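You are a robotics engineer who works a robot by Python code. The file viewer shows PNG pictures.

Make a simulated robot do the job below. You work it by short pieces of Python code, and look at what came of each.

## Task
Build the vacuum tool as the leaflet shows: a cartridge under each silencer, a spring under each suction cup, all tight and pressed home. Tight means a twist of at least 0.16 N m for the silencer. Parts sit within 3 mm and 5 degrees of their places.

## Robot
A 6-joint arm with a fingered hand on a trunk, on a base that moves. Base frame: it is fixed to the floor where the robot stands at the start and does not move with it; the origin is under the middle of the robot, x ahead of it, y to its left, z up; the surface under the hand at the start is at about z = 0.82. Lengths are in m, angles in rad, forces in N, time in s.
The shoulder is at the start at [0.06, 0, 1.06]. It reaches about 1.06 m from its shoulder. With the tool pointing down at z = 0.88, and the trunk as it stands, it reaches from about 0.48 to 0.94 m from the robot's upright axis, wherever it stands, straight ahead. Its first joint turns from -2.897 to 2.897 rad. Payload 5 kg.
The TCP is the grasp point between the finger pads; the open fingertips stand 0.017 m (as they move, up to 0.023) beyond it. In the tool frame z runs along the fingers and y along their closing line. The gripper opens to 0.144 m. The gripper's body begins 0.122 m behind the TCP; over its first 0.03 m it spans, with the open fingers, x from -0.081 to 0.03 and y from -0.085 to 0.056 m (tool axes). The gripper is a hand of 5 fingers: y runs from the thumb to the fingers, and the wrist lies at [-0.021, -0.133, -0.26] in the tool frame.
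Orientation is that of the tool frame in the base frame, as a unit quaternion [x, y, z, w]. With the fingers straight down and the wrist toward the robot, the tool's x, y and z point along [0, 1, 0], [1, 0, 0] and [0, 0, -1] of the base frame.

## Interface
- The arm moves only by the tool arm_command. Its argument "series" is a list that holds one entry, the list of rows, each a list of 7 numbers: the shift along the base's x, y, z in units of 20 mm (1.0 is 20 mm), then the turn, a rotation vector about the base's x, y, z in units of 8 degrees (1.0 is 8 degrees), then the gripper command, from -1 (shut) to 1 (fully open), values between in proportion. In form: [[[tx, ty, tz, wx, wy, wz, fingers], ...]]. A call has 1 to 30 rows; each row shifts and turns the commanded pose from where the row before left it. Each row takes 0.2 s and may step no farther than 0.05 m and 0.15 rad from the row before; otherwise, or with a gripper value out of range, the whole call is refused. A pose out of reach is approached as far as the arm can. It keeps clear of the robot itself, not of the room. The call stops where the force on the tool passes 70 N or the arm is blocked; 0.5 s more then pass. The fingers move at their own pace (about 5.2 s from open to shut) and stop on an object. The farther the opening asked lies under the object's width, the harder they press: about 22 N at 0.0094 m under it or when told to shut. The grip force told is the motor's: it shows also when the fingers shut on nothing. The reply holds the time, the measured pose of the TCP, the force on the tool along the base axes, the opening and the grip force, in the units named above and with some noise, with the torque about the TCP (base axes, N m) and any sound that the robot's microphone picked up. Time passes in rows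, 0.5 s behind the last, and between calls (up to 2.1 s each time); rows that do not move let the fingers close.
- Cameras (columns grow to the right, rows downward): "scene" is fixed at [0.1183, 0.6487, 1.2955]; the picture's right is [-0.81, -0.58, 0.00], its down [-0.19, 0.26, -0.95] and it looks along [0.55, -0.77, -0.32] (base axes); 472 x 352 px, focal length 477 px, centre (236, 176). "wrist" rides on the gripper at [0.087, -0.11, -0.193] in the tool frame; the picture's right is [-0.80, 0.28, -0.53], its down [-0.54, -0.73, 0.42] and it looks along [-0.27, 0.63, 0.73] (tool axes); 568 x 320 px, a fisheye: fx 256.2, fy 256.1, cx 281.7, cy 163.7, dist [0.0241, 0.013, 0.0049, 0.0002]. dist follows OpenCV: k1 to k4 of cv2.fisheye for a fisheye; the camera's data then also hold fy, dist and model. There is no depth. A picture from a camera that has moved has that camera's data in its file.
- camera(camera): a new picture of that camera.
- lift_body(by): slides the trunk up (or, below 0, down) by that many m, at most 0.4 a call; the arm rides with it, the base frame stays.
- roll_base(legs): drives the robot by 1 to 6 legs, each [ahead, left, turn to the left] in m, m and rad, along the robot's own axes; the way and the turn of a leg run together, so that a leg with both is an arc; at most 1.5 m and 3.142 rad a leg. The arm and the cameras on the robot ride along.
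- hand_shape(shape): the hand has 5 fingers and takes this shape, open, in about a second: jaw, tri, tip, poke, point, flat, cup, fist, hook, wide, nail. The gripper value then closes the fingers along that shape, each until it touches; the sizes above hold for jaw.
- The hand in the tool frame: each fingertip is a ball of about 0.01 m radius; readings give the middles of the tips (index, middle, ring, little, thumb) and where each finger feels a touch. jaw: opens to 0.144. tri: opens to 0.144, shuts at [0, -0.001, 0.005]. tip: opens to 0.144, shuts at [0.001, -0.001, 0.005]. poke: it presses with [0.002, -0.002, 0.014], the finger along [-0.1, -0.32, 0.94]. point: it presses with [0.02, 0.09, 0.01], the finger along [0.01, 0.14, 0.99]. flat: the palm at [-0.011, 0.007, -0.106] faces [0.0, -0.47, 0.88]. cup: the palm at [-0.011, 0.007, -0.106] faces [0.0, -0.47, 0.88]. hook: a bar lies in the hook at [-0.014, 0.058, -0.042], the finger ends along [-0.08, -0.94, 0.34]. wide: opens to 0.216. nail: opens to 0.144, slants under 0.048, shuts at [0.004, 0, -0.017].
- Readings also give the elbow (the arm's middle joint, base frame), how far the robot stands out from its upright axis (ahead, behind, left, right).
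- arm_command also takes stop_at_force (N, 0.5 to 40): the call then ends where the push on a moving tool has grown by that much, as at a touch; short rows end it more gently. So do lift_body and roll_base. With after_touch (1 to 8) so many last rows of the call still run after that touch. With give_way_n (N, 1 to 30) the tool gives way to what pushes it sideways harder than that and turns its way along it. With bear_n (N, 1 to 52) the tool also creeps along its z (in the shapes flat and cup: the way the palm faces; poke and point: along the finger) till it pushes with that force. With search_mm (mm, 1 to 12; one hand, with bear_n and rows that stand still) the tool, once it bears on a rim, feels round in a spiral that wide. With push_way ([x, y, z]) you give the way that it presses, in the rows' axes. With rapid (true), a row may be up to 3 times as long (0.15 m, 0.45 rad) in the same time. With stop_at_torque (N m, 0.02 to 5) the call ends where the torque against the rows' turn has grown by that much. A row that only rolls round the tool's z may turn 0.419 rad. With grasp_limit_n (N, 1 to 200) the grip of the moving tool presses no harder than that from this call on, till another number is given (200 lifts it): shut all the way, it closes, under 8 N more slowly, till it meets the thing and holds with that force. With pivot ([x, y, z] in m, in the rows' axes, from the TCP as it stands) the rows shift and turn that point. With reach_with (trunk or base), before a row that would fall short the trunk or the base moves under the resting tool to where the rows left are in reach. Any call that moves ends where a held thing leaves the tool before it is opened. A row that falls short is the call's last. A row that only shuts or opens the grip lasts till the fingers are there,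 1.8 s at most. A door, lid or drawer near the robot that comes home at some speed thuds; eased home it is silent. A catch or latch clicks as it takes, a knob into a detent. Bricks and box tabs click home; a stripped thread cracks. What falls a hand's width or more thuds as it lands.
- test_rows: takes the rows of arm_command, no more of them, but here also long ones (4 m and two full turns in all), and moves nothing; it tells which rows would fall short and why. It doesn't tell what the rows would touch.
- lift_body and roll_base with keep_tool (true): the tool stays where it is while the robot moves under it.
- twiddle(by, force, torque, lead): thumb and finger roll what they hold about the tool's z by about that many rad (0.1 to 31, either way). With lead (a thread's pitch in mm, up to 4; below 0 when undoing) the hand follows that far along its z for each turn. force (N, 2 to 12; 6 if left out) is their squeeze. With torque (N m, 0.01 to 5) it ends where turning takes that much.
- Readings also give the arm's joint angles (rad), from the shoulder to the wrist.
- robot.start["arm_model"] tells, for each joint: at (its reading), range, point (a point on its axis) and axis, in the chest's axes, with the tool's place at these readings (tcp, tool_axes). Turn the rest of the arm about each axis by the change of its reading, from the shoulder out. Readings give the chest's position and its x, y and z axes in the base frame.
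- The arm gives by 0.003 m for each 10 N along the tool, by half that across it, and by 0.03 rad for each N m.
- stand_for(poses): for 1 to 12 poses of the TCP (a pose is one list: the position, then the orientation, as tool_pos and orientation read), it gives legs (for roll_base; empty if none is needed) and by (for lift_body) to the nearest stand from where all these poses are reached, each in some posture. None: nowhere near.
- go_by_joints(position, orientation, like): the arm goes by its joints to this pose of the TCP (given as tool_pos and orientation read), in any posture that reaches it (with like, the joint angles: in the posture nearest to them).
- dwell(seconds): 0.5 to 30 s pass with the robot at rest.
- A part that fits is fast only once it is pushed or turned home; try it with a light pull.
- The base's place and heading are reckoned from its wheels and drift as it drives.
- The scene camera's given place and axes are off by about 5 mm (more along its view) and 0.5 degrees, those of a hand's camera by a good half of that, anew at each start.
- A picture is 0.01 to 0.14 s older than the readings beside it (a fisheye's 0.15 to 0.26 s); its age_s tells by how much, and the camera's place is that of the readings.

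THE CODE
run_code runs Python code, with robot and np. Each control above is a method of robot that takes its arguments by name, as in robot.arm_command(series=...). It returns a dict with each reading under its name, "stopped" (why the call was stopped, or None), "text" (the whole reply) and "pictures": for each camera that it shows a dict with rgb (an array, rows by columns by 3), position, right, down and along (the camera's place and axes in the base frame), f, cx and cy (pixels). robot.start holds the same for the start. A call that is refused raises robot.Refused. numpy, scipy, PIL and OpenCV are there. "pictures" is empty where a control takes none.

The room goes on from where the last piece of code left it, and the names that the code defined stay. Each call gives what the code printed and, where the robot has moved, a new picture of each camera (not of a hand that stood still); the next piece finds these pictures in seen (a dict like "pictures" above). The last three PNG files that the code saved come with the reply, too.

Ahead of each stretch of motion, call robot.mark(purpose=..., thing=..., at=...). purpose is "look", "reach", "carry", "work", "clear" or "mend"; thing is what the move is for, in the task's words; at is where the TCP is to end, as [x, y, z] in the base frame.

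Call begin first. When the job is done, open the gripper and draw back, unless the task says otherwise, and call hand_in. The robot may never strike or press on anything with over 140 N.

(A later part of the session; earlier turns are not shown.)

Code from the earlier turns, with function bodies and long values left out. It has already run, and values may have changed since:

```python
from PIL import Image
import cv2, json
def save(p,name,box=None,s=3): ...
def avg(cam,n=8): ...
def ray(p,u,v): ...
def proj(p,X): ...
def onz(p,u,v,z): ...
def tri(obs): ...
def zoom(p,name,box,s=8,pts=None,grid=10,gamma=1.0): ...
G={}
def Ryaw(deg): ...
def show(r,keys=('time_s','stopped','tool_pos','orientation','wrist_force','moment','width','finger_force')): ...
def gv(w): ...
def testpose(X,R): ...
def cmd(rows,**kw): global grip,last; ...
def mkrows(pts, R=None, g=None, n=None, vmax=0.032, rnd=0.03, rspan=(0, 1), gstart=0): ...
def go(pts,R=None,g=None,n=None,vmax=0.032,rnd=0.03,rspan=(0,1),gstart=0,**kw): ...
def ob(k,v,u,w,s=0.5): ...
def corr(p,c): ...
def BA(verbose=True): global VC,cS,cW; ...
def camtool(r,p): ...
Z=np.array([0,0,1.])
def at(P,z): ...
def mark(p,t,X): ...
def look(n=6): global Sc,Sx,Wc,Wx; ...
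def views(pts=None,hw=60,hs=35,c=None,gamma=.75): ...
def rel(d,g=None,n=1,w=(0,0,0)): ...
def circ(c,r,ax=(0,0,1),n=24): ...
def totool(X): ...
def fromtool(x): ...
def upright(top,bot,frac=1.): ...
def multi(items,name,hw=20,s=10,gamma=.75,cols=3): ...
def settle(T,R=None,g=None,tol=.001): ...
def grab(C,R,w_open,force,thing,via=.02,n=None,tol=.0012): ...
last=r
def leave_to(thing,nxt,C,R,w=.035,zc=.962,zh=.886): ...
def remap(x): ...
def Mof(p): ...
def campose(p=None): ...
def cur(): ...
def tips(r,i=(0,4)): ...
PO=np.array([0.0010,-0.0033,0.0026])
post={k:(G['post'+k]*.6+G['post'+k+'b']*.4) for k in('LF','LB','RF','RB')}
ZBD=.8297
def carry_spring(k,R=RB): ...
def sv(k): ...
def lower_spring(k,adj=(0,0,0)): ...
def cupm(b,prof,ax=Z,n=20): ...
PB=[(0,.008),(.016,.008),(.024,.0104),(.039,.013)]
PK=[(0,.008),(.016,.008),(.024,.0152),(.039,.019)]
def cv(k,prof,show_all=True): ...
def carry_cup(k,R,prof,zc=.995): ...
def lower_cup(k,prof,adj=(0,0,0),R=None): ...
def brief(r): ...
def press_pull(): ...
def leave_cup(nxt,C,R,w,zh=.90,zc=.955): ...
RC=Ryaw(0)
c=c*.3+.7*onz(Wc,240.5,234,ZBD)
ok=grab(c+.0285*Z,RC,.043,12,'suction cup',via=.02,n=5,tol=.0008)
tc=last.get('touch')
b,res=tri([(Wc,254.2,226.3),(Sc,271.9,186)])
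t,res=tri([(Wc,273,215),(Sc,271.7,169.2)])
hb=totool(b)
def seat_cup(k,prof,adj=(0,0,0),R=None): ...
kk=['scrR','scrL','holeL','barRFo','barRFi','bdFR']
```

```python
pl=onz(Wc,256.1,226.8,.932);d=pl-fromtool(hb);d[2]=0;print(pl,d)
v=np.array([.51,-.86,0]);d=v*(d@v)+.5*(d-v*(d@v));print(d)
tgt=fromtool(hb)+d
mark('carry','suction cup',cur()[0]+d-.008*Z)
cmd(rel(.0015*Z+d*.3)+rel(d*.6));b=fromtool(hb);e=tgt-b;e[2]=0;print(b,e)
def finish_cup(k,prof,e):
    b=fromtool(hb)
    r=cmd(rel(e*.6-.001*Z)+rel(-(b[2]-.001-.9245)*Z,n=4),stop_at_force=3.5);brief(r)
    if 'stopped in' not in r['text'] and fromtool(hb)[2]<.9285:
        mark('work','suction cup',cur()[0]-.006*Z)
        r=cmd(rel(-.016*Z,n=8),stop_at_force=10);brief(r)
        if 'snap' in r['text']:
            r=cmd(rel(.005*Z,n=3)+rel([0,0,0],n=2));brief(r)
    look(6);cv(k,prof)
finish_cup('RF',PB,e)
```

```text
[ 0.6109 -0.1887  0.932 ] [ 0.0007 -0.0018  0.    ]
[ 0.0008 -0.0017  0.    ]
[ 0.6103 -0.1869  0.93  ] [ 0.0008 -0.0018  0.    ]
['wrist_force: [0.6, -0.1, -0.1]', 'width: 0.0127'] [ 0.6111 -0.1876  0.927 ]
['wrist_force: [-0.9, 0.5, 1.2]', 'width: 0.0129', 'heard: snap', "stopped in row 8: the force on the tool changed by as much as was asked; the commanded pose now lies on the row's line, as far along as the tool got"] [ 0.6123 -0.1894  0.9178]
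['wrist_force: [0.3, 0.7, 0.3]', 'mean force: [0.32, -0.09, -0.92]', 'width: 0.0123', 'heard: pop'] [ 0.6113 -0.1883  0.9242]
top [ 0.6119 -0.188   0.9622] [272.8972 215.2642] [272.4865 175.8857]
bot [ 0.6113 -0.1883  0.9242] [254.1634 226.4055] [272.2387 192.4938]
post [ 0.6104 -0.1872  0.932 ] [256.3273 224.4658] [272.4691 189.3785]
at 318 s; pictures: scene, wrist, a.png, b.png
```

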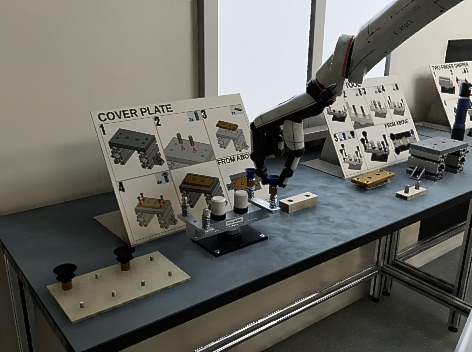

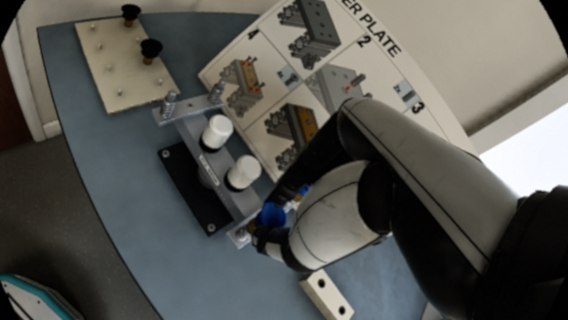

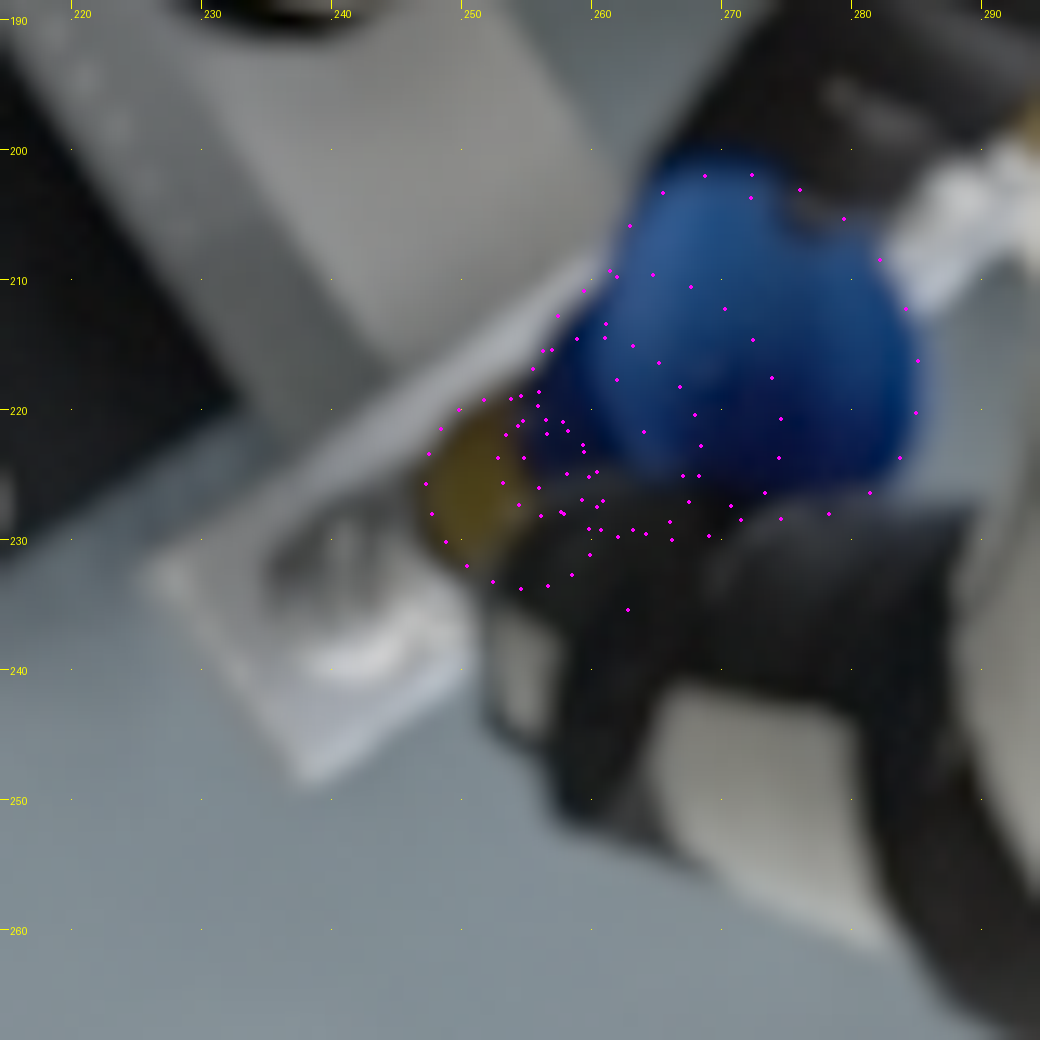

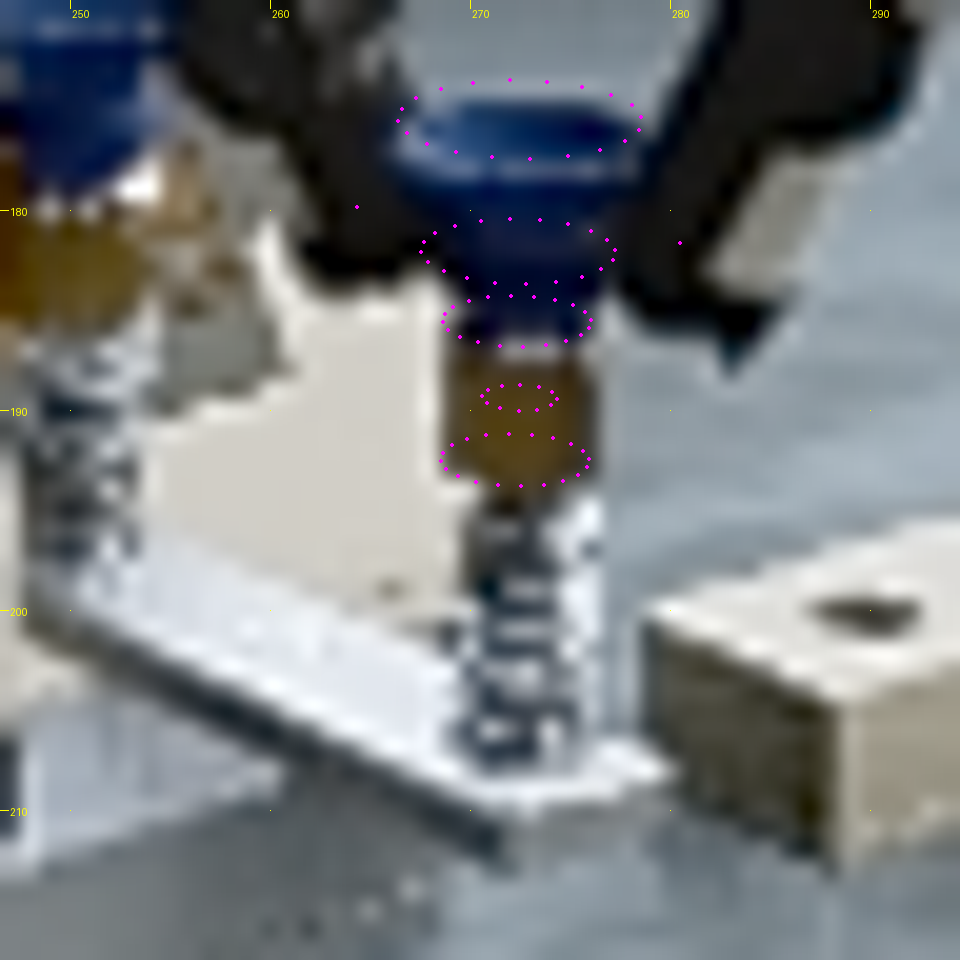

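```python
LOG=[]
_cmd=cmd
def cmd(rows,**kw):
    r=_cmd(rows,**kw);LOG.append(r['text'])
    if 'heard' in r['text']: print('>>',[l for l in r['text'].split('\n') if l.startswith('heard')],r['time_s'])
    return r
tgt=fromtool(hb).copy()
mark('mend','suction cup',cur()[0]+.012*Z)
r=cmd(rel(.012*Z,n=3));brief(r)
b=fromtool(hb);e=tgt-b;e[2]=0;print(b,e)
mark('work','suction cup',cur()[0]-.017*Z)
def finish_cup(k,prof,e):
    b=fromtool(hb)
    r=cmd(rel(e*.6-.001*Z)+rel(-(b[2]-.001-.9235)*Z,n=4),stop_at_force=4);brief(r)
    if 'stopped in' not in r['text'] and fromtool(hb)[2]<.9285:
        mark('work','suction cup',cur()[0]-.006*Z)
        r=cmd(rel(-.018*Z,n=9),stop_at_force=10);brief(r)
        if 'snap' in r['text']:
            r=cmd(rel(.002*Z,n=2)+rel([0,0,0],n=2));brief(r)
    look(6);cv(k,prof)
finish_cup('RF',PB,e)
```

```text
['wrist_force: [-0.9, -0.2, -0.3]', 'width: 0.0119'] [ 0.6119 -0.1881  0.9338]
[ 0.6119 -0.1881  0.9338] [-0.0005 -0.0003  0.    ]
['wrist_force: [1.1, -0.3, 0.3]', 'width: 0.0148'] [ 0.6105 -0.1882  0.9227]
>> ['heard: snap'] 323.1
['wrist_force: [2.3, 0.5, 2.5]', 'width: 0.0153', 'heard: snap', "stopped in row 8: the force on the tool changed by as much as was asked; the commanded pose now lies on the row's line, as far along as the tool got"] [ 0.6121 -0.1901  0.9175]
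['wrist_force: [3.5, 0.5, -1.6]', 'mean force: [1.98, -0.21, -1.91]', 'width: 0.0153'] [ 0.6112 -0.1896  0.9172]
top [ 0.6118 -0.1892  0.9552] [272.8972 215.2642] [272.7181 178.8544]
bot [ 0.6112 -0.1896  0.9172] [254.1634 226.4055] [272.4896 195.3694]
post [ 0.6104 -0.1872  0.932 ] [258.7475 221.7545] [272.4691 189.3785]
at 324 s; pictures: scene, wrist, a.png, b.png
```

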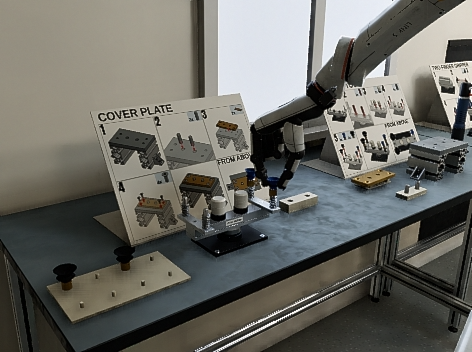

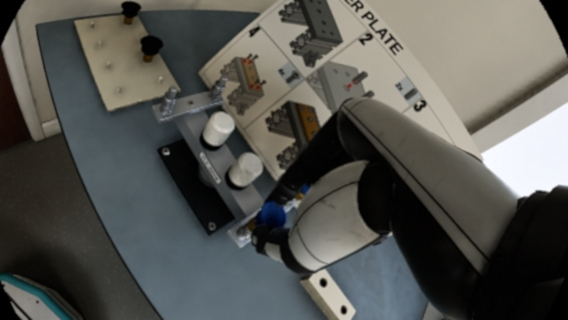

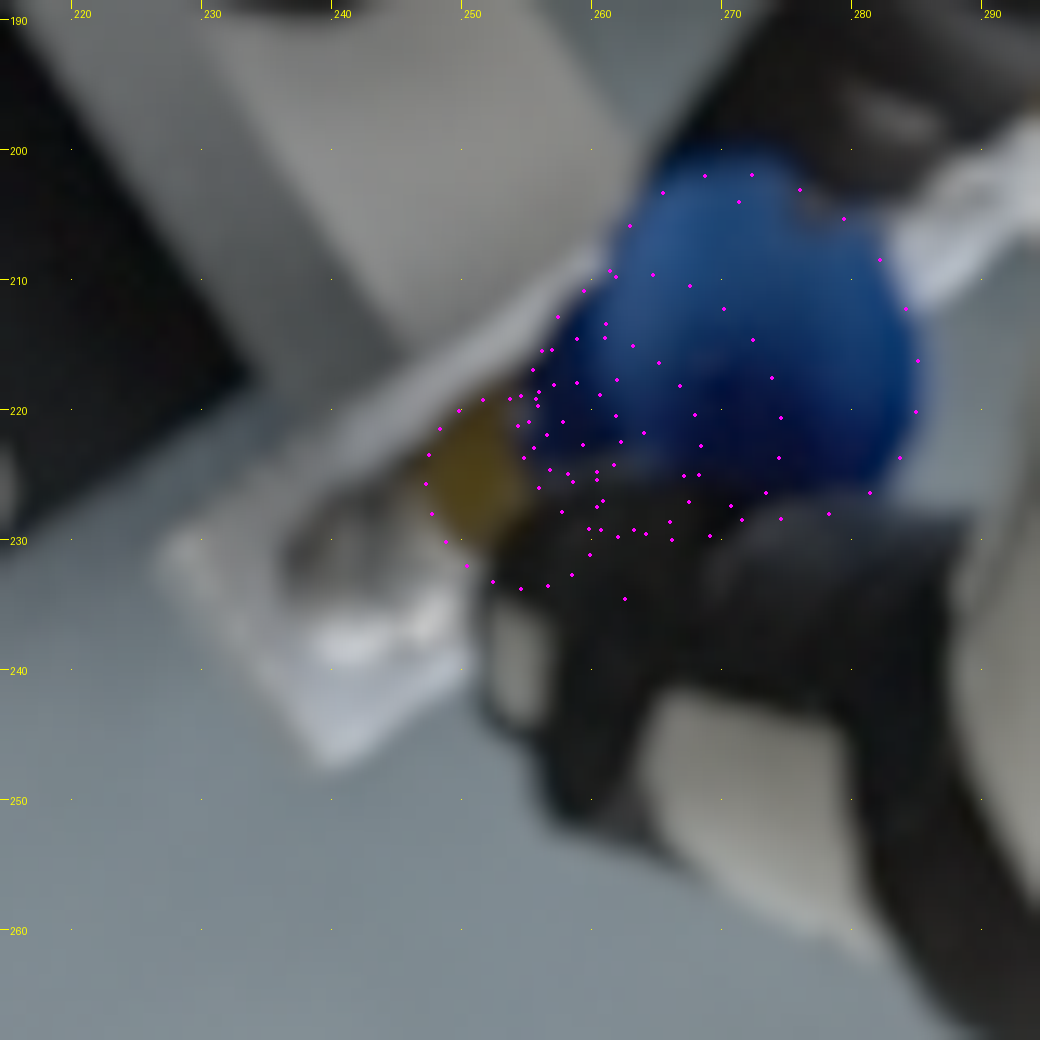

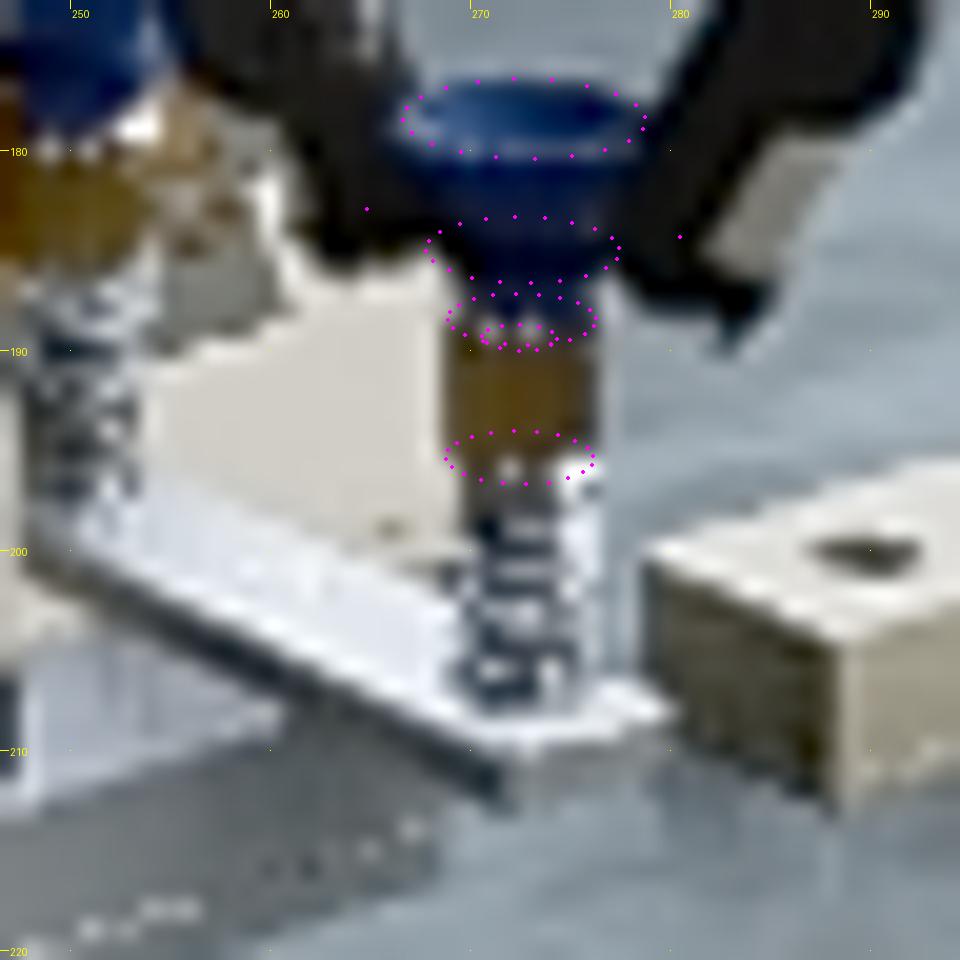

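```python
p,_=cur();mark('clear','suction cup',at(p,.99))
r=cmd(rel(-.001*Z,gv(.043))+rel([0,0,0],gv(.043)));brief(r)
R6=Ryaw(10);p,_=cur()
c=at(post['RB'],.9185)+[.0006,-.0006,0];T=c+.0285*Z-R6.apply(PO)
mark('reach','suction cup',T)
r=go([at(p,.995),at(T,.995),T],R6,gv(.043),rnd=.022,n=10);print(r['fingertips'],T-cur()[0])
look();views(np.vstack([cupm(c,PB),cupm(at(post['RF'],.9185),PB)]),hw=50,hs=32,gamma=.6);print(proj(Wc,c+.039*Z))
```

```text
['wrist_force: [-0.8, -0.7, -0.5]', 'width: 0.0199'] [ 0.6099 -0.1895  0.9185]
{'time_s': 327.7, 'stopped': None, 'tool_pos': [0.6895, -0.2113, 0.9481], 'orientation': [0.641, 0.768, 0.002, 0.0], 'wrist_force': [1.0, 0.1, -0.1], 'moment': [0.02, 0.02, 0.0], 'width': 0.0437, 'finger_force': 0.0}
[[-0.0001, 0.0322, 0.0054], [-0.0132, -0.0059, -0.067], [-0.0356, -0.01, -0.0793], [-0.0508, -0.0112, -0.0883], [-0.0003, -0.0332, 0.0042]] [ 0.     -0.0005  0.0011]
[275.5917 215.9386]
at 328 s; pictures: scene, wrist, a.png, b.png
```

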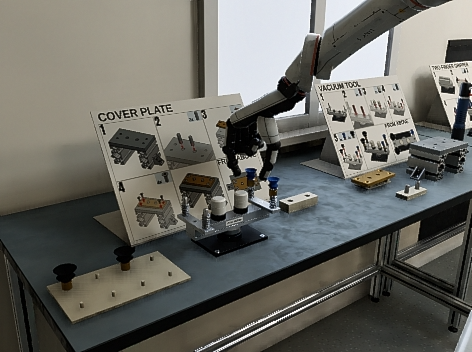

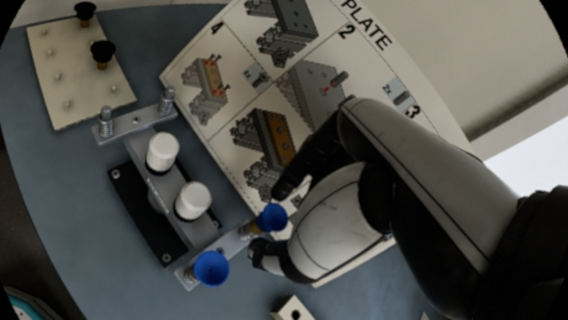

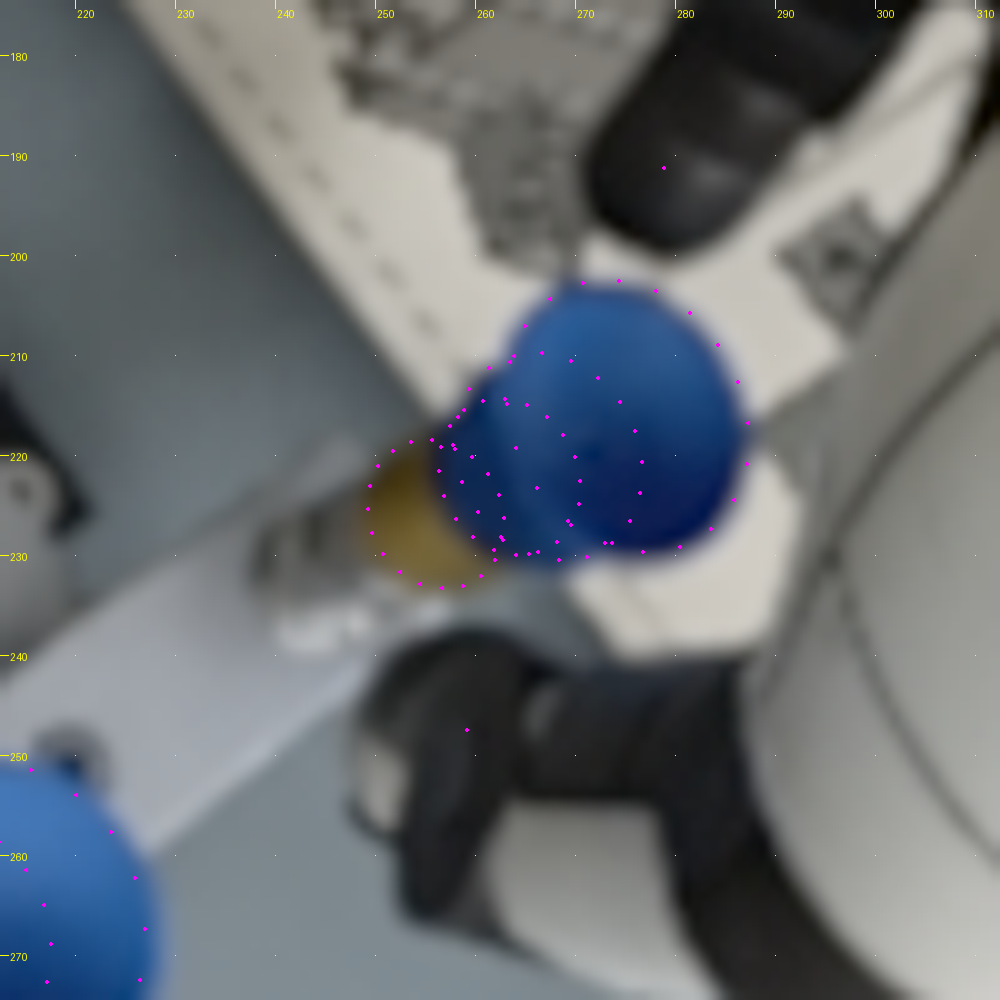

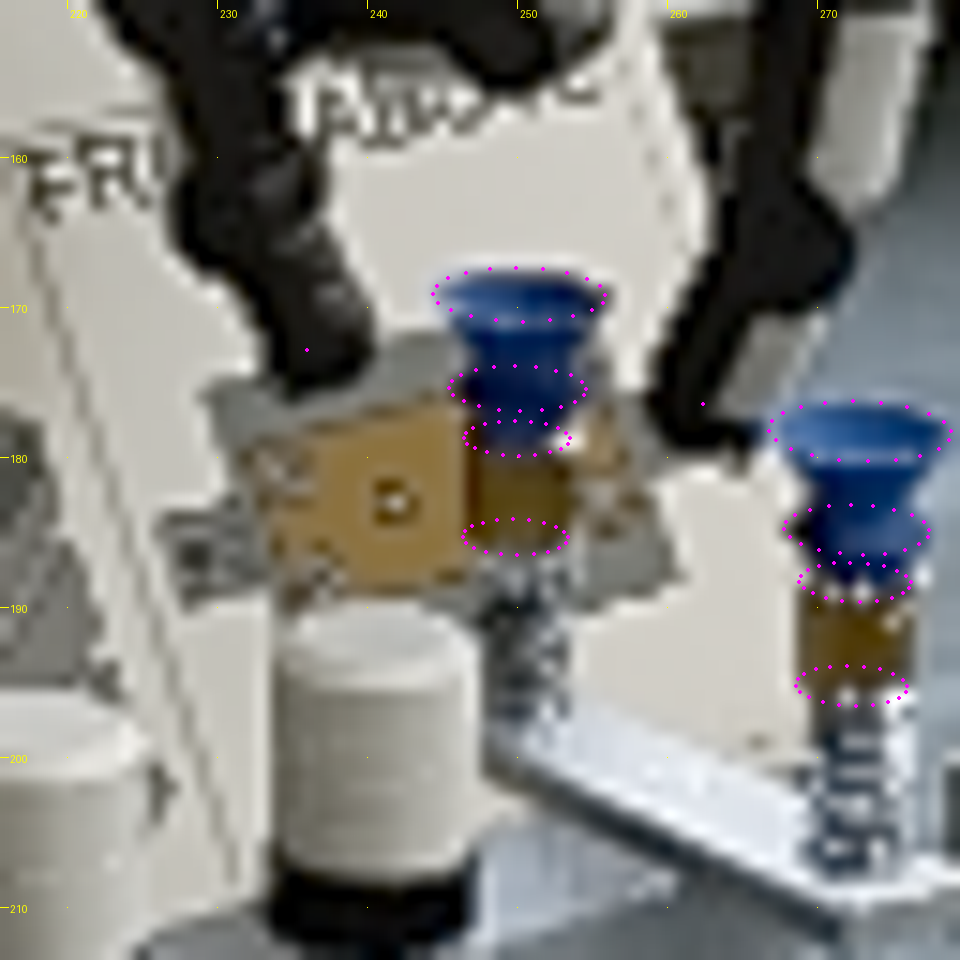

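```python
mark('work','suction cup',cur()[0])
r=cmd(rel([0,0,0],-1)+rel([0,0,0],-1,2),grasp_limit_n=8);hb=totool(c);ht=totool(c+.039*Z);brief(r);print(r.get('touch'))
f=r['mean force'][2]
if f>-1.8:
    r=cmd(rel(min(.003,(f+2.8)/1500)*Z,n=2)+rel([0,0,0],n=2));brief(r)
```

```text
['wrist_force: [-0.9, 0.2, 0.7]', 'mean force: [-0.39, -0.2, 0.22]', 'width: 0.0148'] [ 0.6842 -0.2102  0.9185]
[[0.0008, 0.0071, 0.0084], None, None, None, [0.0, -0.0136, 0.0007]]
['wrist_force: [0.3, 0.2, -1.8]', 'mean force: [-0.77, -0.78, -1.67]', 'width: 0.0148'] [ 0.6848 -0.2106  0.9201]
at 331 s; pictures: scene, wrist
```

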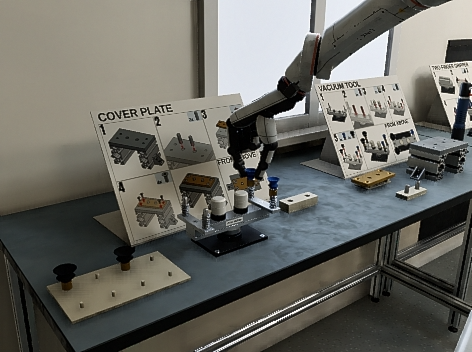

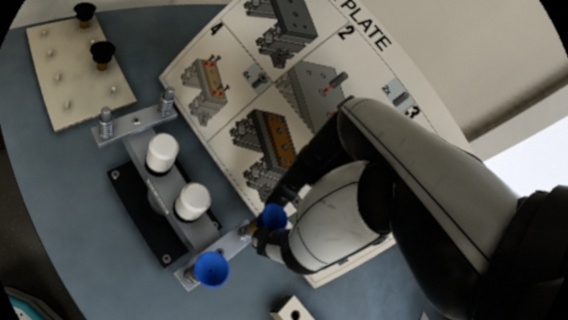

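```python
Wb,Sb=Wx,Sx;look(8)
def shift(a,b,box):
    f=lambda p:cv2.cvtColor(p['f32'],cv2.COLOR_RGB2GRAY)[box[1]:box[3],box[0]:box[2]]
    M=np.eye(2,3,dtype=np.float32);cc,M=cv2.findTransformECC(f(a),f(b),M,cv2.MOTION_TRANSLATION,(3,100,1e-6),None,1);return M[:,2],round(cc,3)
print('fixture',shift(Wb,Wx,(170,175,232,290)),shift(Wb,Wx,(190,245,235,290)))
print('scene sleeve',shift(Sb,Sx,(244,177,257,190)),'fingers',shift(Sb,Sx,(225,100,275,135)))
zoom(Sb,'_a.png',(235,160,265,200),20,gamma=.6);zoom(Sx,'_b.png',(235,160,265,200),20,gamma=.6)
M=Image.new('RGB',(1200,800));M.paste(Image.open('_a.png'),(0,0));M.paste(Image.open('_b.png'),(600,0));import os;os.remove('_a.png');os.remove('_b.png');M.save('a.png')
```

```text
fixture (array([-0.2794,  0.7493], dtype=float32), 0.994) (array([-0.1839,  0.7852], dtype=float32), 0.987)
scene sleeve (array([-0.097 , -0.0253], dtype=float32), 0.888) fingers (array([-0.251 , -0.2305], dtype=float32), 0.973)
at 331 s; pictures: a.png
```

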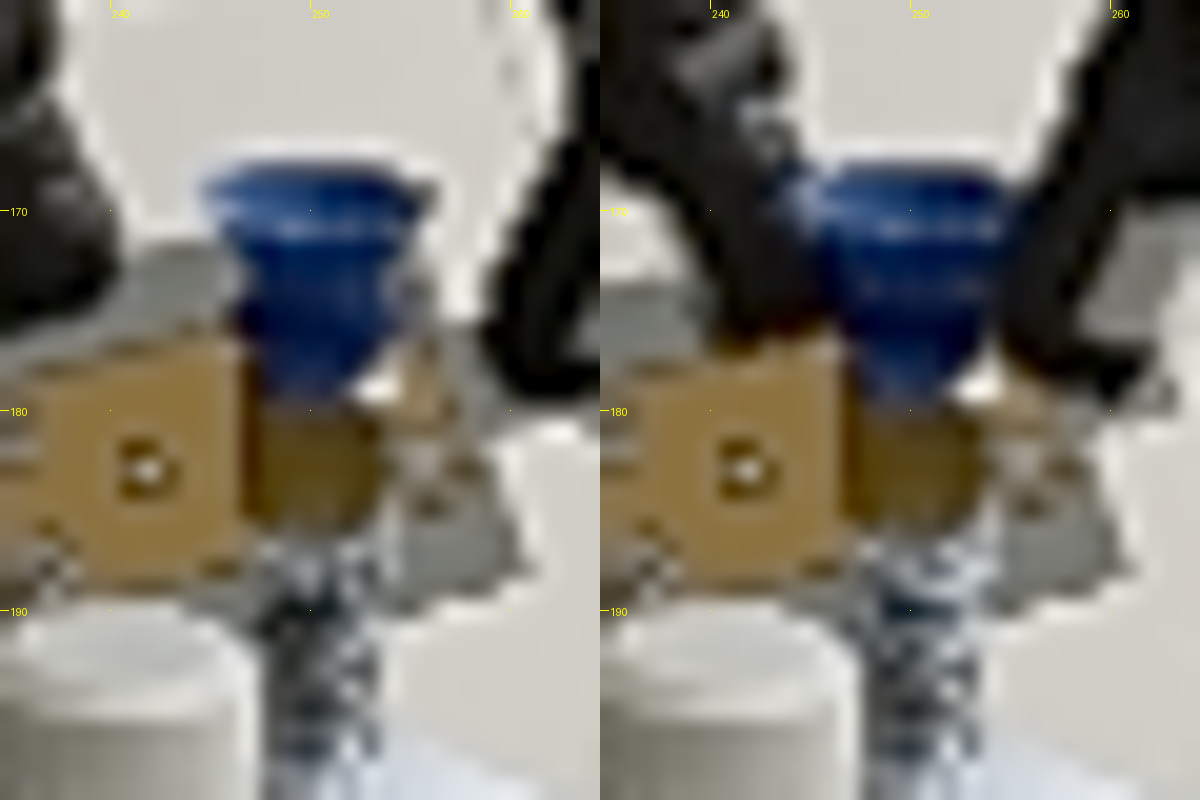

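```python
def leave_cup(nxt,C,R,w0,w,zh=.90,zc=.955):
    p,_=cur();mark('clear','suction cup',at(p,1.0));r=cmd(rel([0,0,0],gv(w0)));print(r['width'],r['wrist_force'])
    p,_=cur();T=at(C-R.apply(PO),zh)
    rows=mkrows([at(p,1.005),at(T,zc),T],R,gv(w),rnd=.035,rspan=(.15,.8),gstart=.1)
    t=robot.test_rows(series=[[[float(x) for x in q] for q in rows]])['text']
    if not t.startswith('every'): print(t);return
    mark('reach',nxt,at(T,.861));r=cmd(rows);show(r);print(r['fingertips'],r['joint angles'],r.get('heard'))
    look()
RC=Ryaw(0)
leave_cup('suction cup',G['cupK2'],RC,.045,.058)
c=at(G['cupK2'],ZBD)
views(cupm(c,PK),hw=40,hs=25,c=G['cupK2'],gamma=.6);print(proj(Wc,c),proj(Wc,c+.039*Z))
```

```text
0.0429 [0.2, -0.6, 0.0]
{'time_s': 337.7, 'stopped': None, 'tool_pos': [0.7571, 0.1103, 0.9015], 'orientation': [0.711, 0.704, 0.0, 0.0], 'wrist_force': [0.4, 0.7, -0.3], 'moment': [0.01, 0.02, -0.02], 'width': 0.0539, 'finger_force': 0.0}
[[0.0002, 0.0386, 0.0059], [-0.0123, -0.0054, -0.0664], [-0.0347, -0.0094, -0.0786], [-0.0517, -0.0116, -0.0883], [-0.0004, -0.0402, 0.0052]] [-0.159, 0.496, 0.0, 1.651, -0.391, 0.426, 0.291] None
[239.2961 234.6677] [254.224 227.42 ]
at 338 s; pictures: scene, wrist, a.png, b.png
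```

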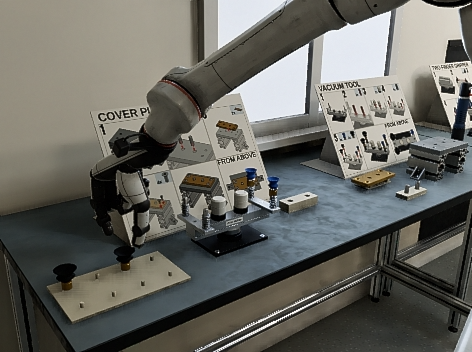

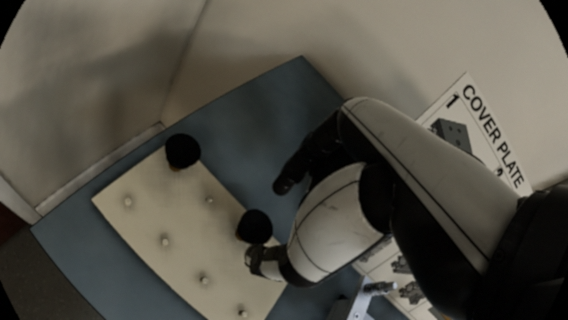

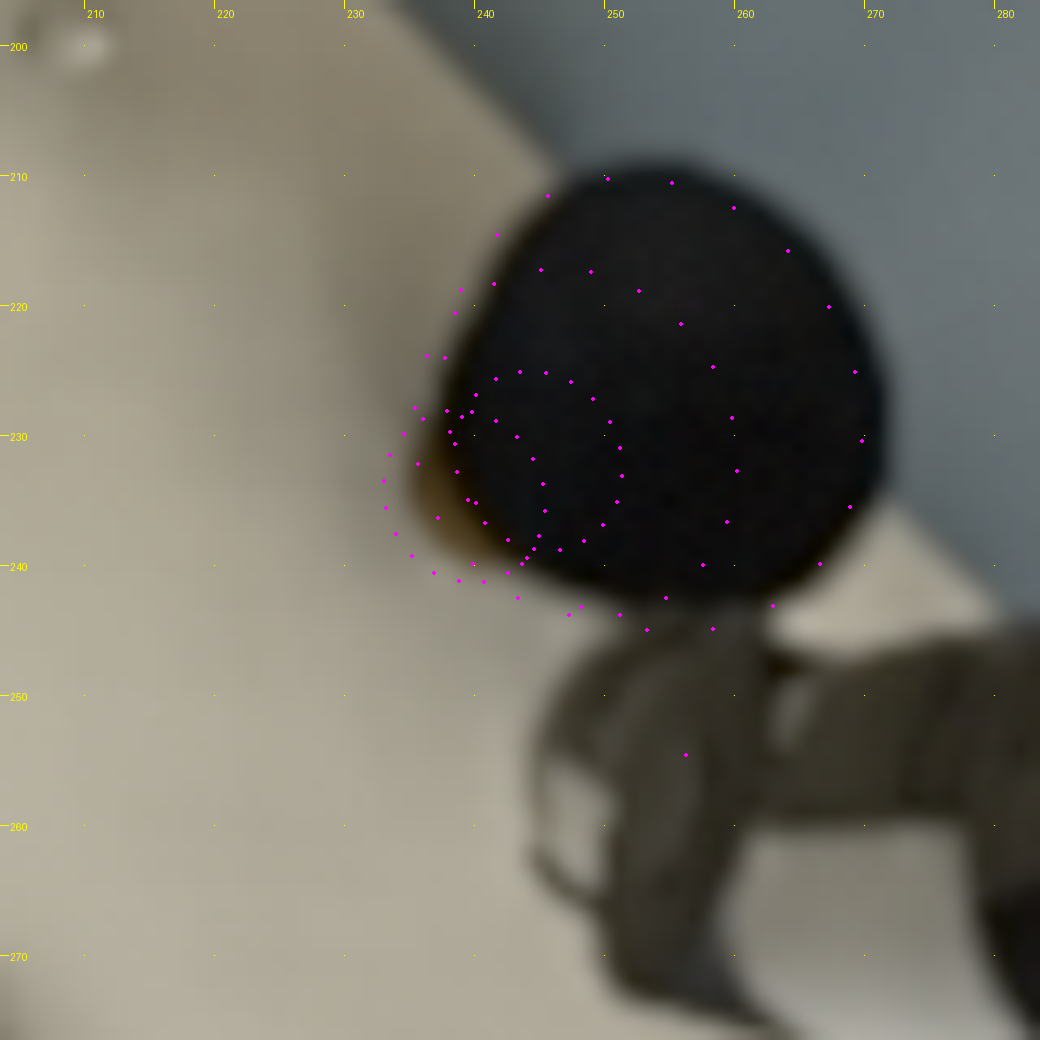

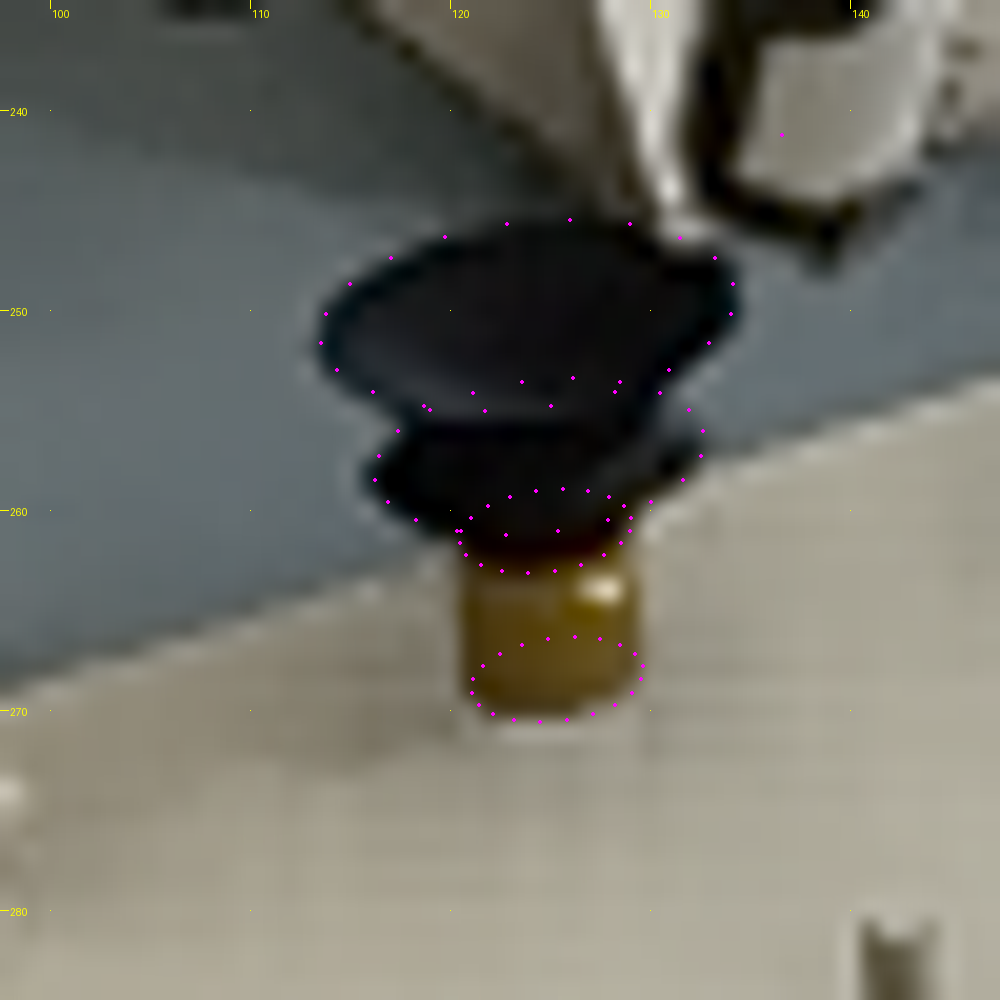

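```python
c=at(c*.3+.7*onz(Wc,256,226,ZBD+.039),ZBD);print(c)
ok=grab(c+.0285*Z,RC,.058,12,'suction cup',via=.02,n=5,tol=.0013)
look();views(cupm(c,PK),hw=40,hs=25,gamma=.5)
```

```text
[0.7546 0.1107 0.8297]
{'time_s': 339.0, 'stopped': None, 'tool_pos': [0.7579, 0.1096, 0.859], 'orientation': [0.706, 0.708, -0.001, 0.0], 'wrist_force': [0.1, 0.2, -0.8], 'moment': [-0.02, 0.01, 0.01], 'width': 0.0539, 'finger_force': 0.0}
err [0.0003 0.0004 0.0013] tips [0.0002 0.0386 0.0059] [-0.0004 -0.0402  0.0052]
{'time_s': 340.7, 'stopped': None, 'tool_pos': [0.7578, 0.1095, 0.8594], 'orientation': [0.706, 0.708, 0.0, 0.001], 'wrist_force': [-0.2, 0.4, 0.1], 'moment': [0.0, -0.01, -0.01], 'width': 0.0265, 'finger_force': 12.3}
[0.0014, 0.0195, 0.0058] [0.0006, -0.0261, 0.0033] [[0.0019, 0.0164, 0.0019], None, None, None, [-0.0013, -0.02, -0.0013]] obj in tool [ 0.0015 -0.003   0.0016]
at 341 s; pictures: scene, wrist, a.png, b.png
```

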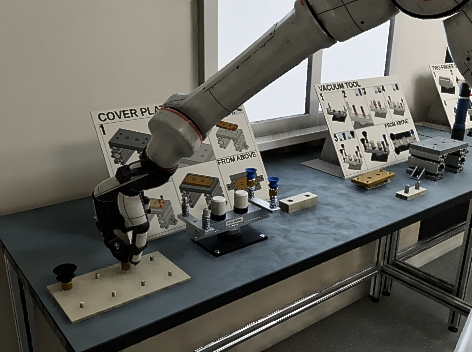

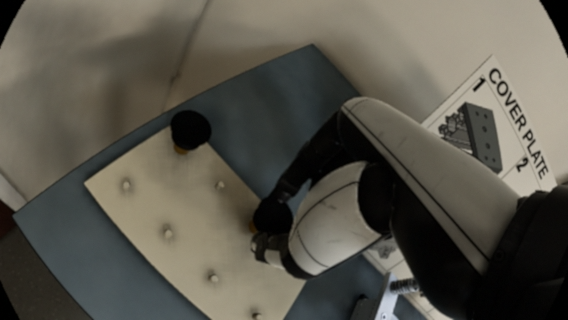

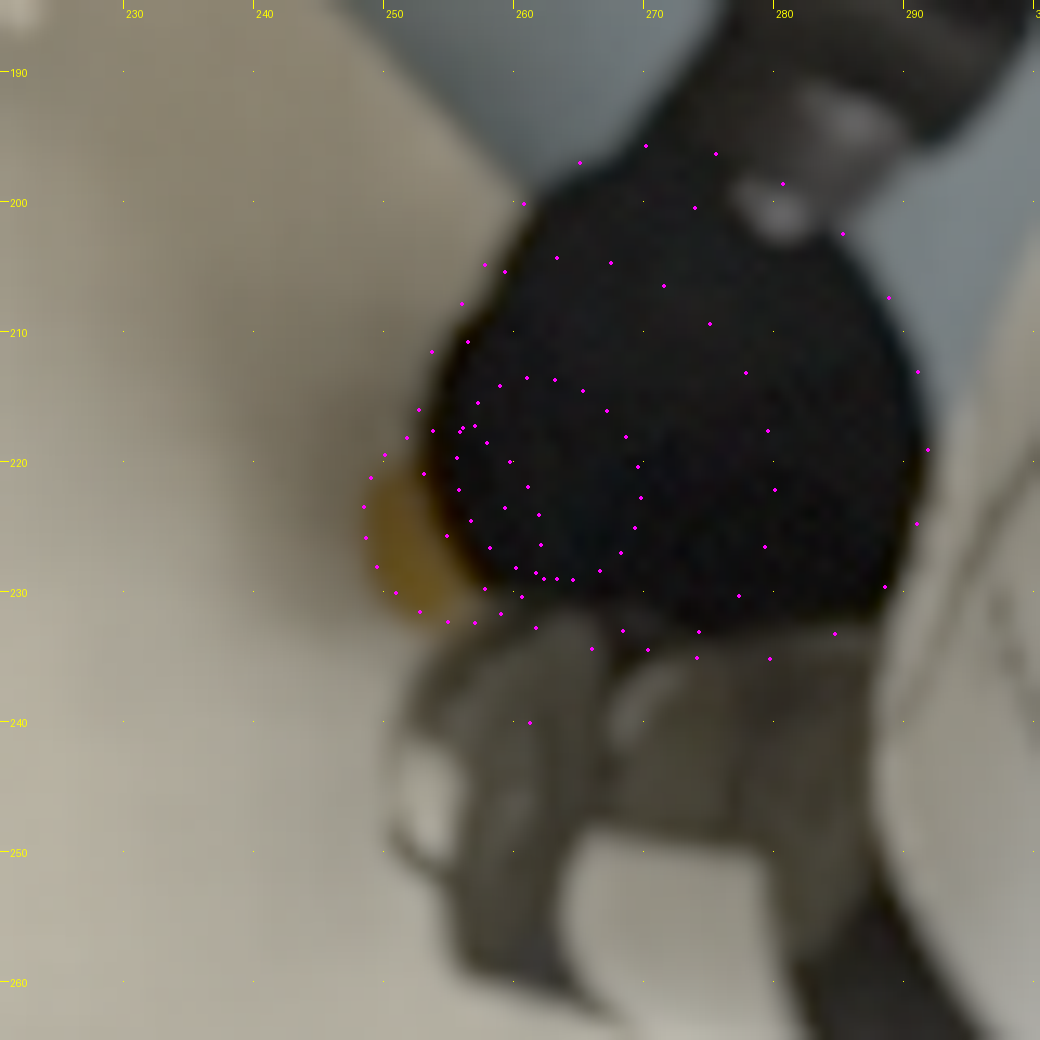

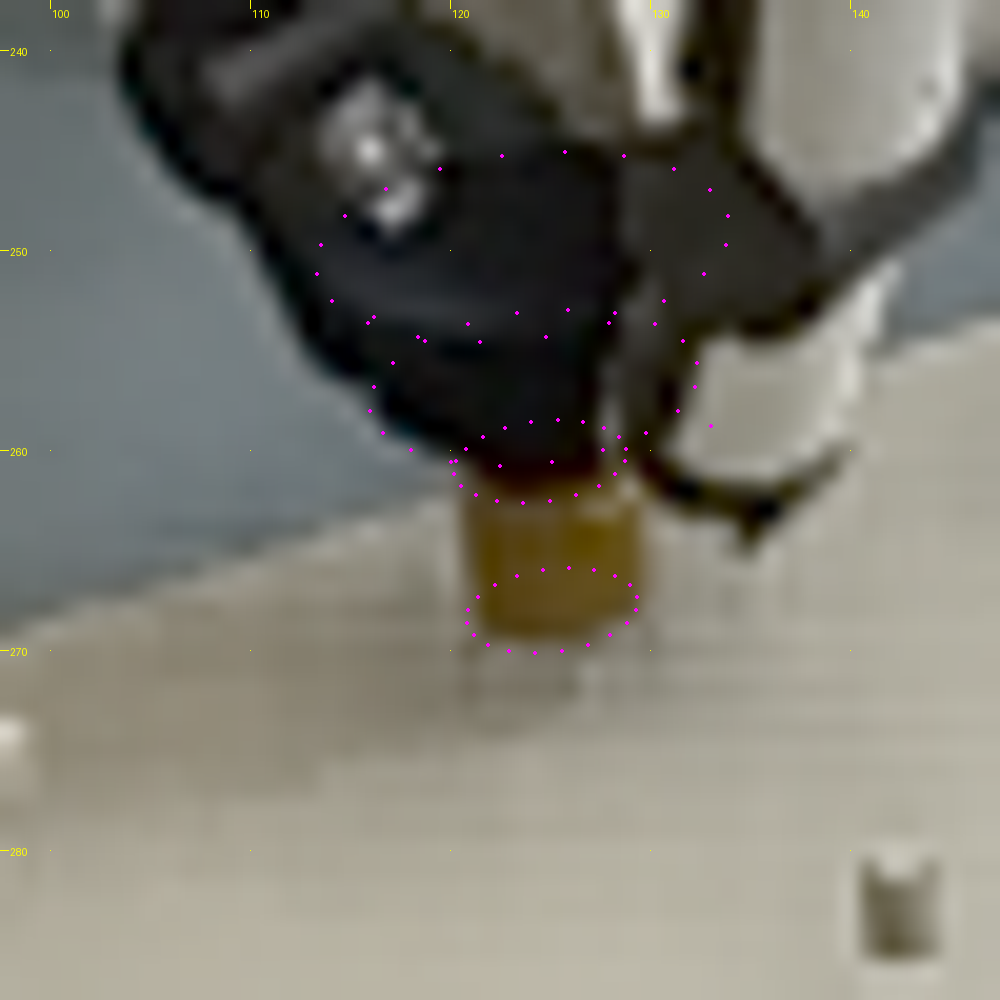

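```python
hb=totool(onz(Wc,255.8,226.3,ZBD+.0015));ht=totool(onz(Wc,274.8,215.8,ZBD+.0405));print(hb,ht)
carry_cup('LB',Ryaw(0),PK,zc=.99)
kk=['scrR','scrL','holeL','bdFR','bdBR','leafBL']
multi([(Wc,G[k],[G[k]]) for k in kk],'c.png',hw=12,s=18)
print({k:proj(Wc,G[k]) for k in kk})
```

```text
[ 0.0012 -0.0047  0.0286] [ 0.002  -0.0044 -0.0104]
{'time_s': 341.8, 'stopped': None, 'tool_pos': [0.7577, 0.109, 0.8743], 'orientation': [0.707, 0.707, 0.0, 0.001], 'wrist_force': [0.9, 0.8, 0.6], 'moment': [-0.02, 0.01, -0.01], 'width': 0.0264, 'finger_force': 11.8}
{'time_s': 344.6, 'stopped': None, 'tool_pos': [0.7379, -0.0435, 0.9697], 'orientation': [0.706, 0.708, 0.0, -0.001], 'wrist_force': [0.1, 0.7, 0.1], 'moment': [0.02, 0.01, 0.01], 'width': 0.0249, 'finger_force': 12.0}
[0.0013, 0.0209, 0.0057] [0.0006, -0.0265, 0.0042] [[0.0025, 0.0162, 0.0015], None, None, None, [0.0006, -0.0201, -0.0014]] [0.119, 0.363, 0.0, 1.665, 0.017, 0.552, -0.377]
top [ 0.7338 -0.0409  0.9799] [274.8 215.8] [183.6603 175.064 ]
bot [ 0.7334 -0.0417  0.9409] [255.8 226.3] [184.6169 192.9289]
post [ 0.7342 -0.0414  0.932 ] [251.953 227.343] [184.3163 196.9199]
{'scrR': array([264.8445, 349.4062]), 'scrL': array([198.842 , 297.3071]), 'holeL': array([217.3313, 257.3112]), 'bdFR': array([117.3828, 272.8462]), 'bdBR': array([186.2409, 207.0704]), 'leafBL': array([195.7564, 168.6681])}
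at 345 s; pictures: scene, wrist, a.png, b.png, c.png
```

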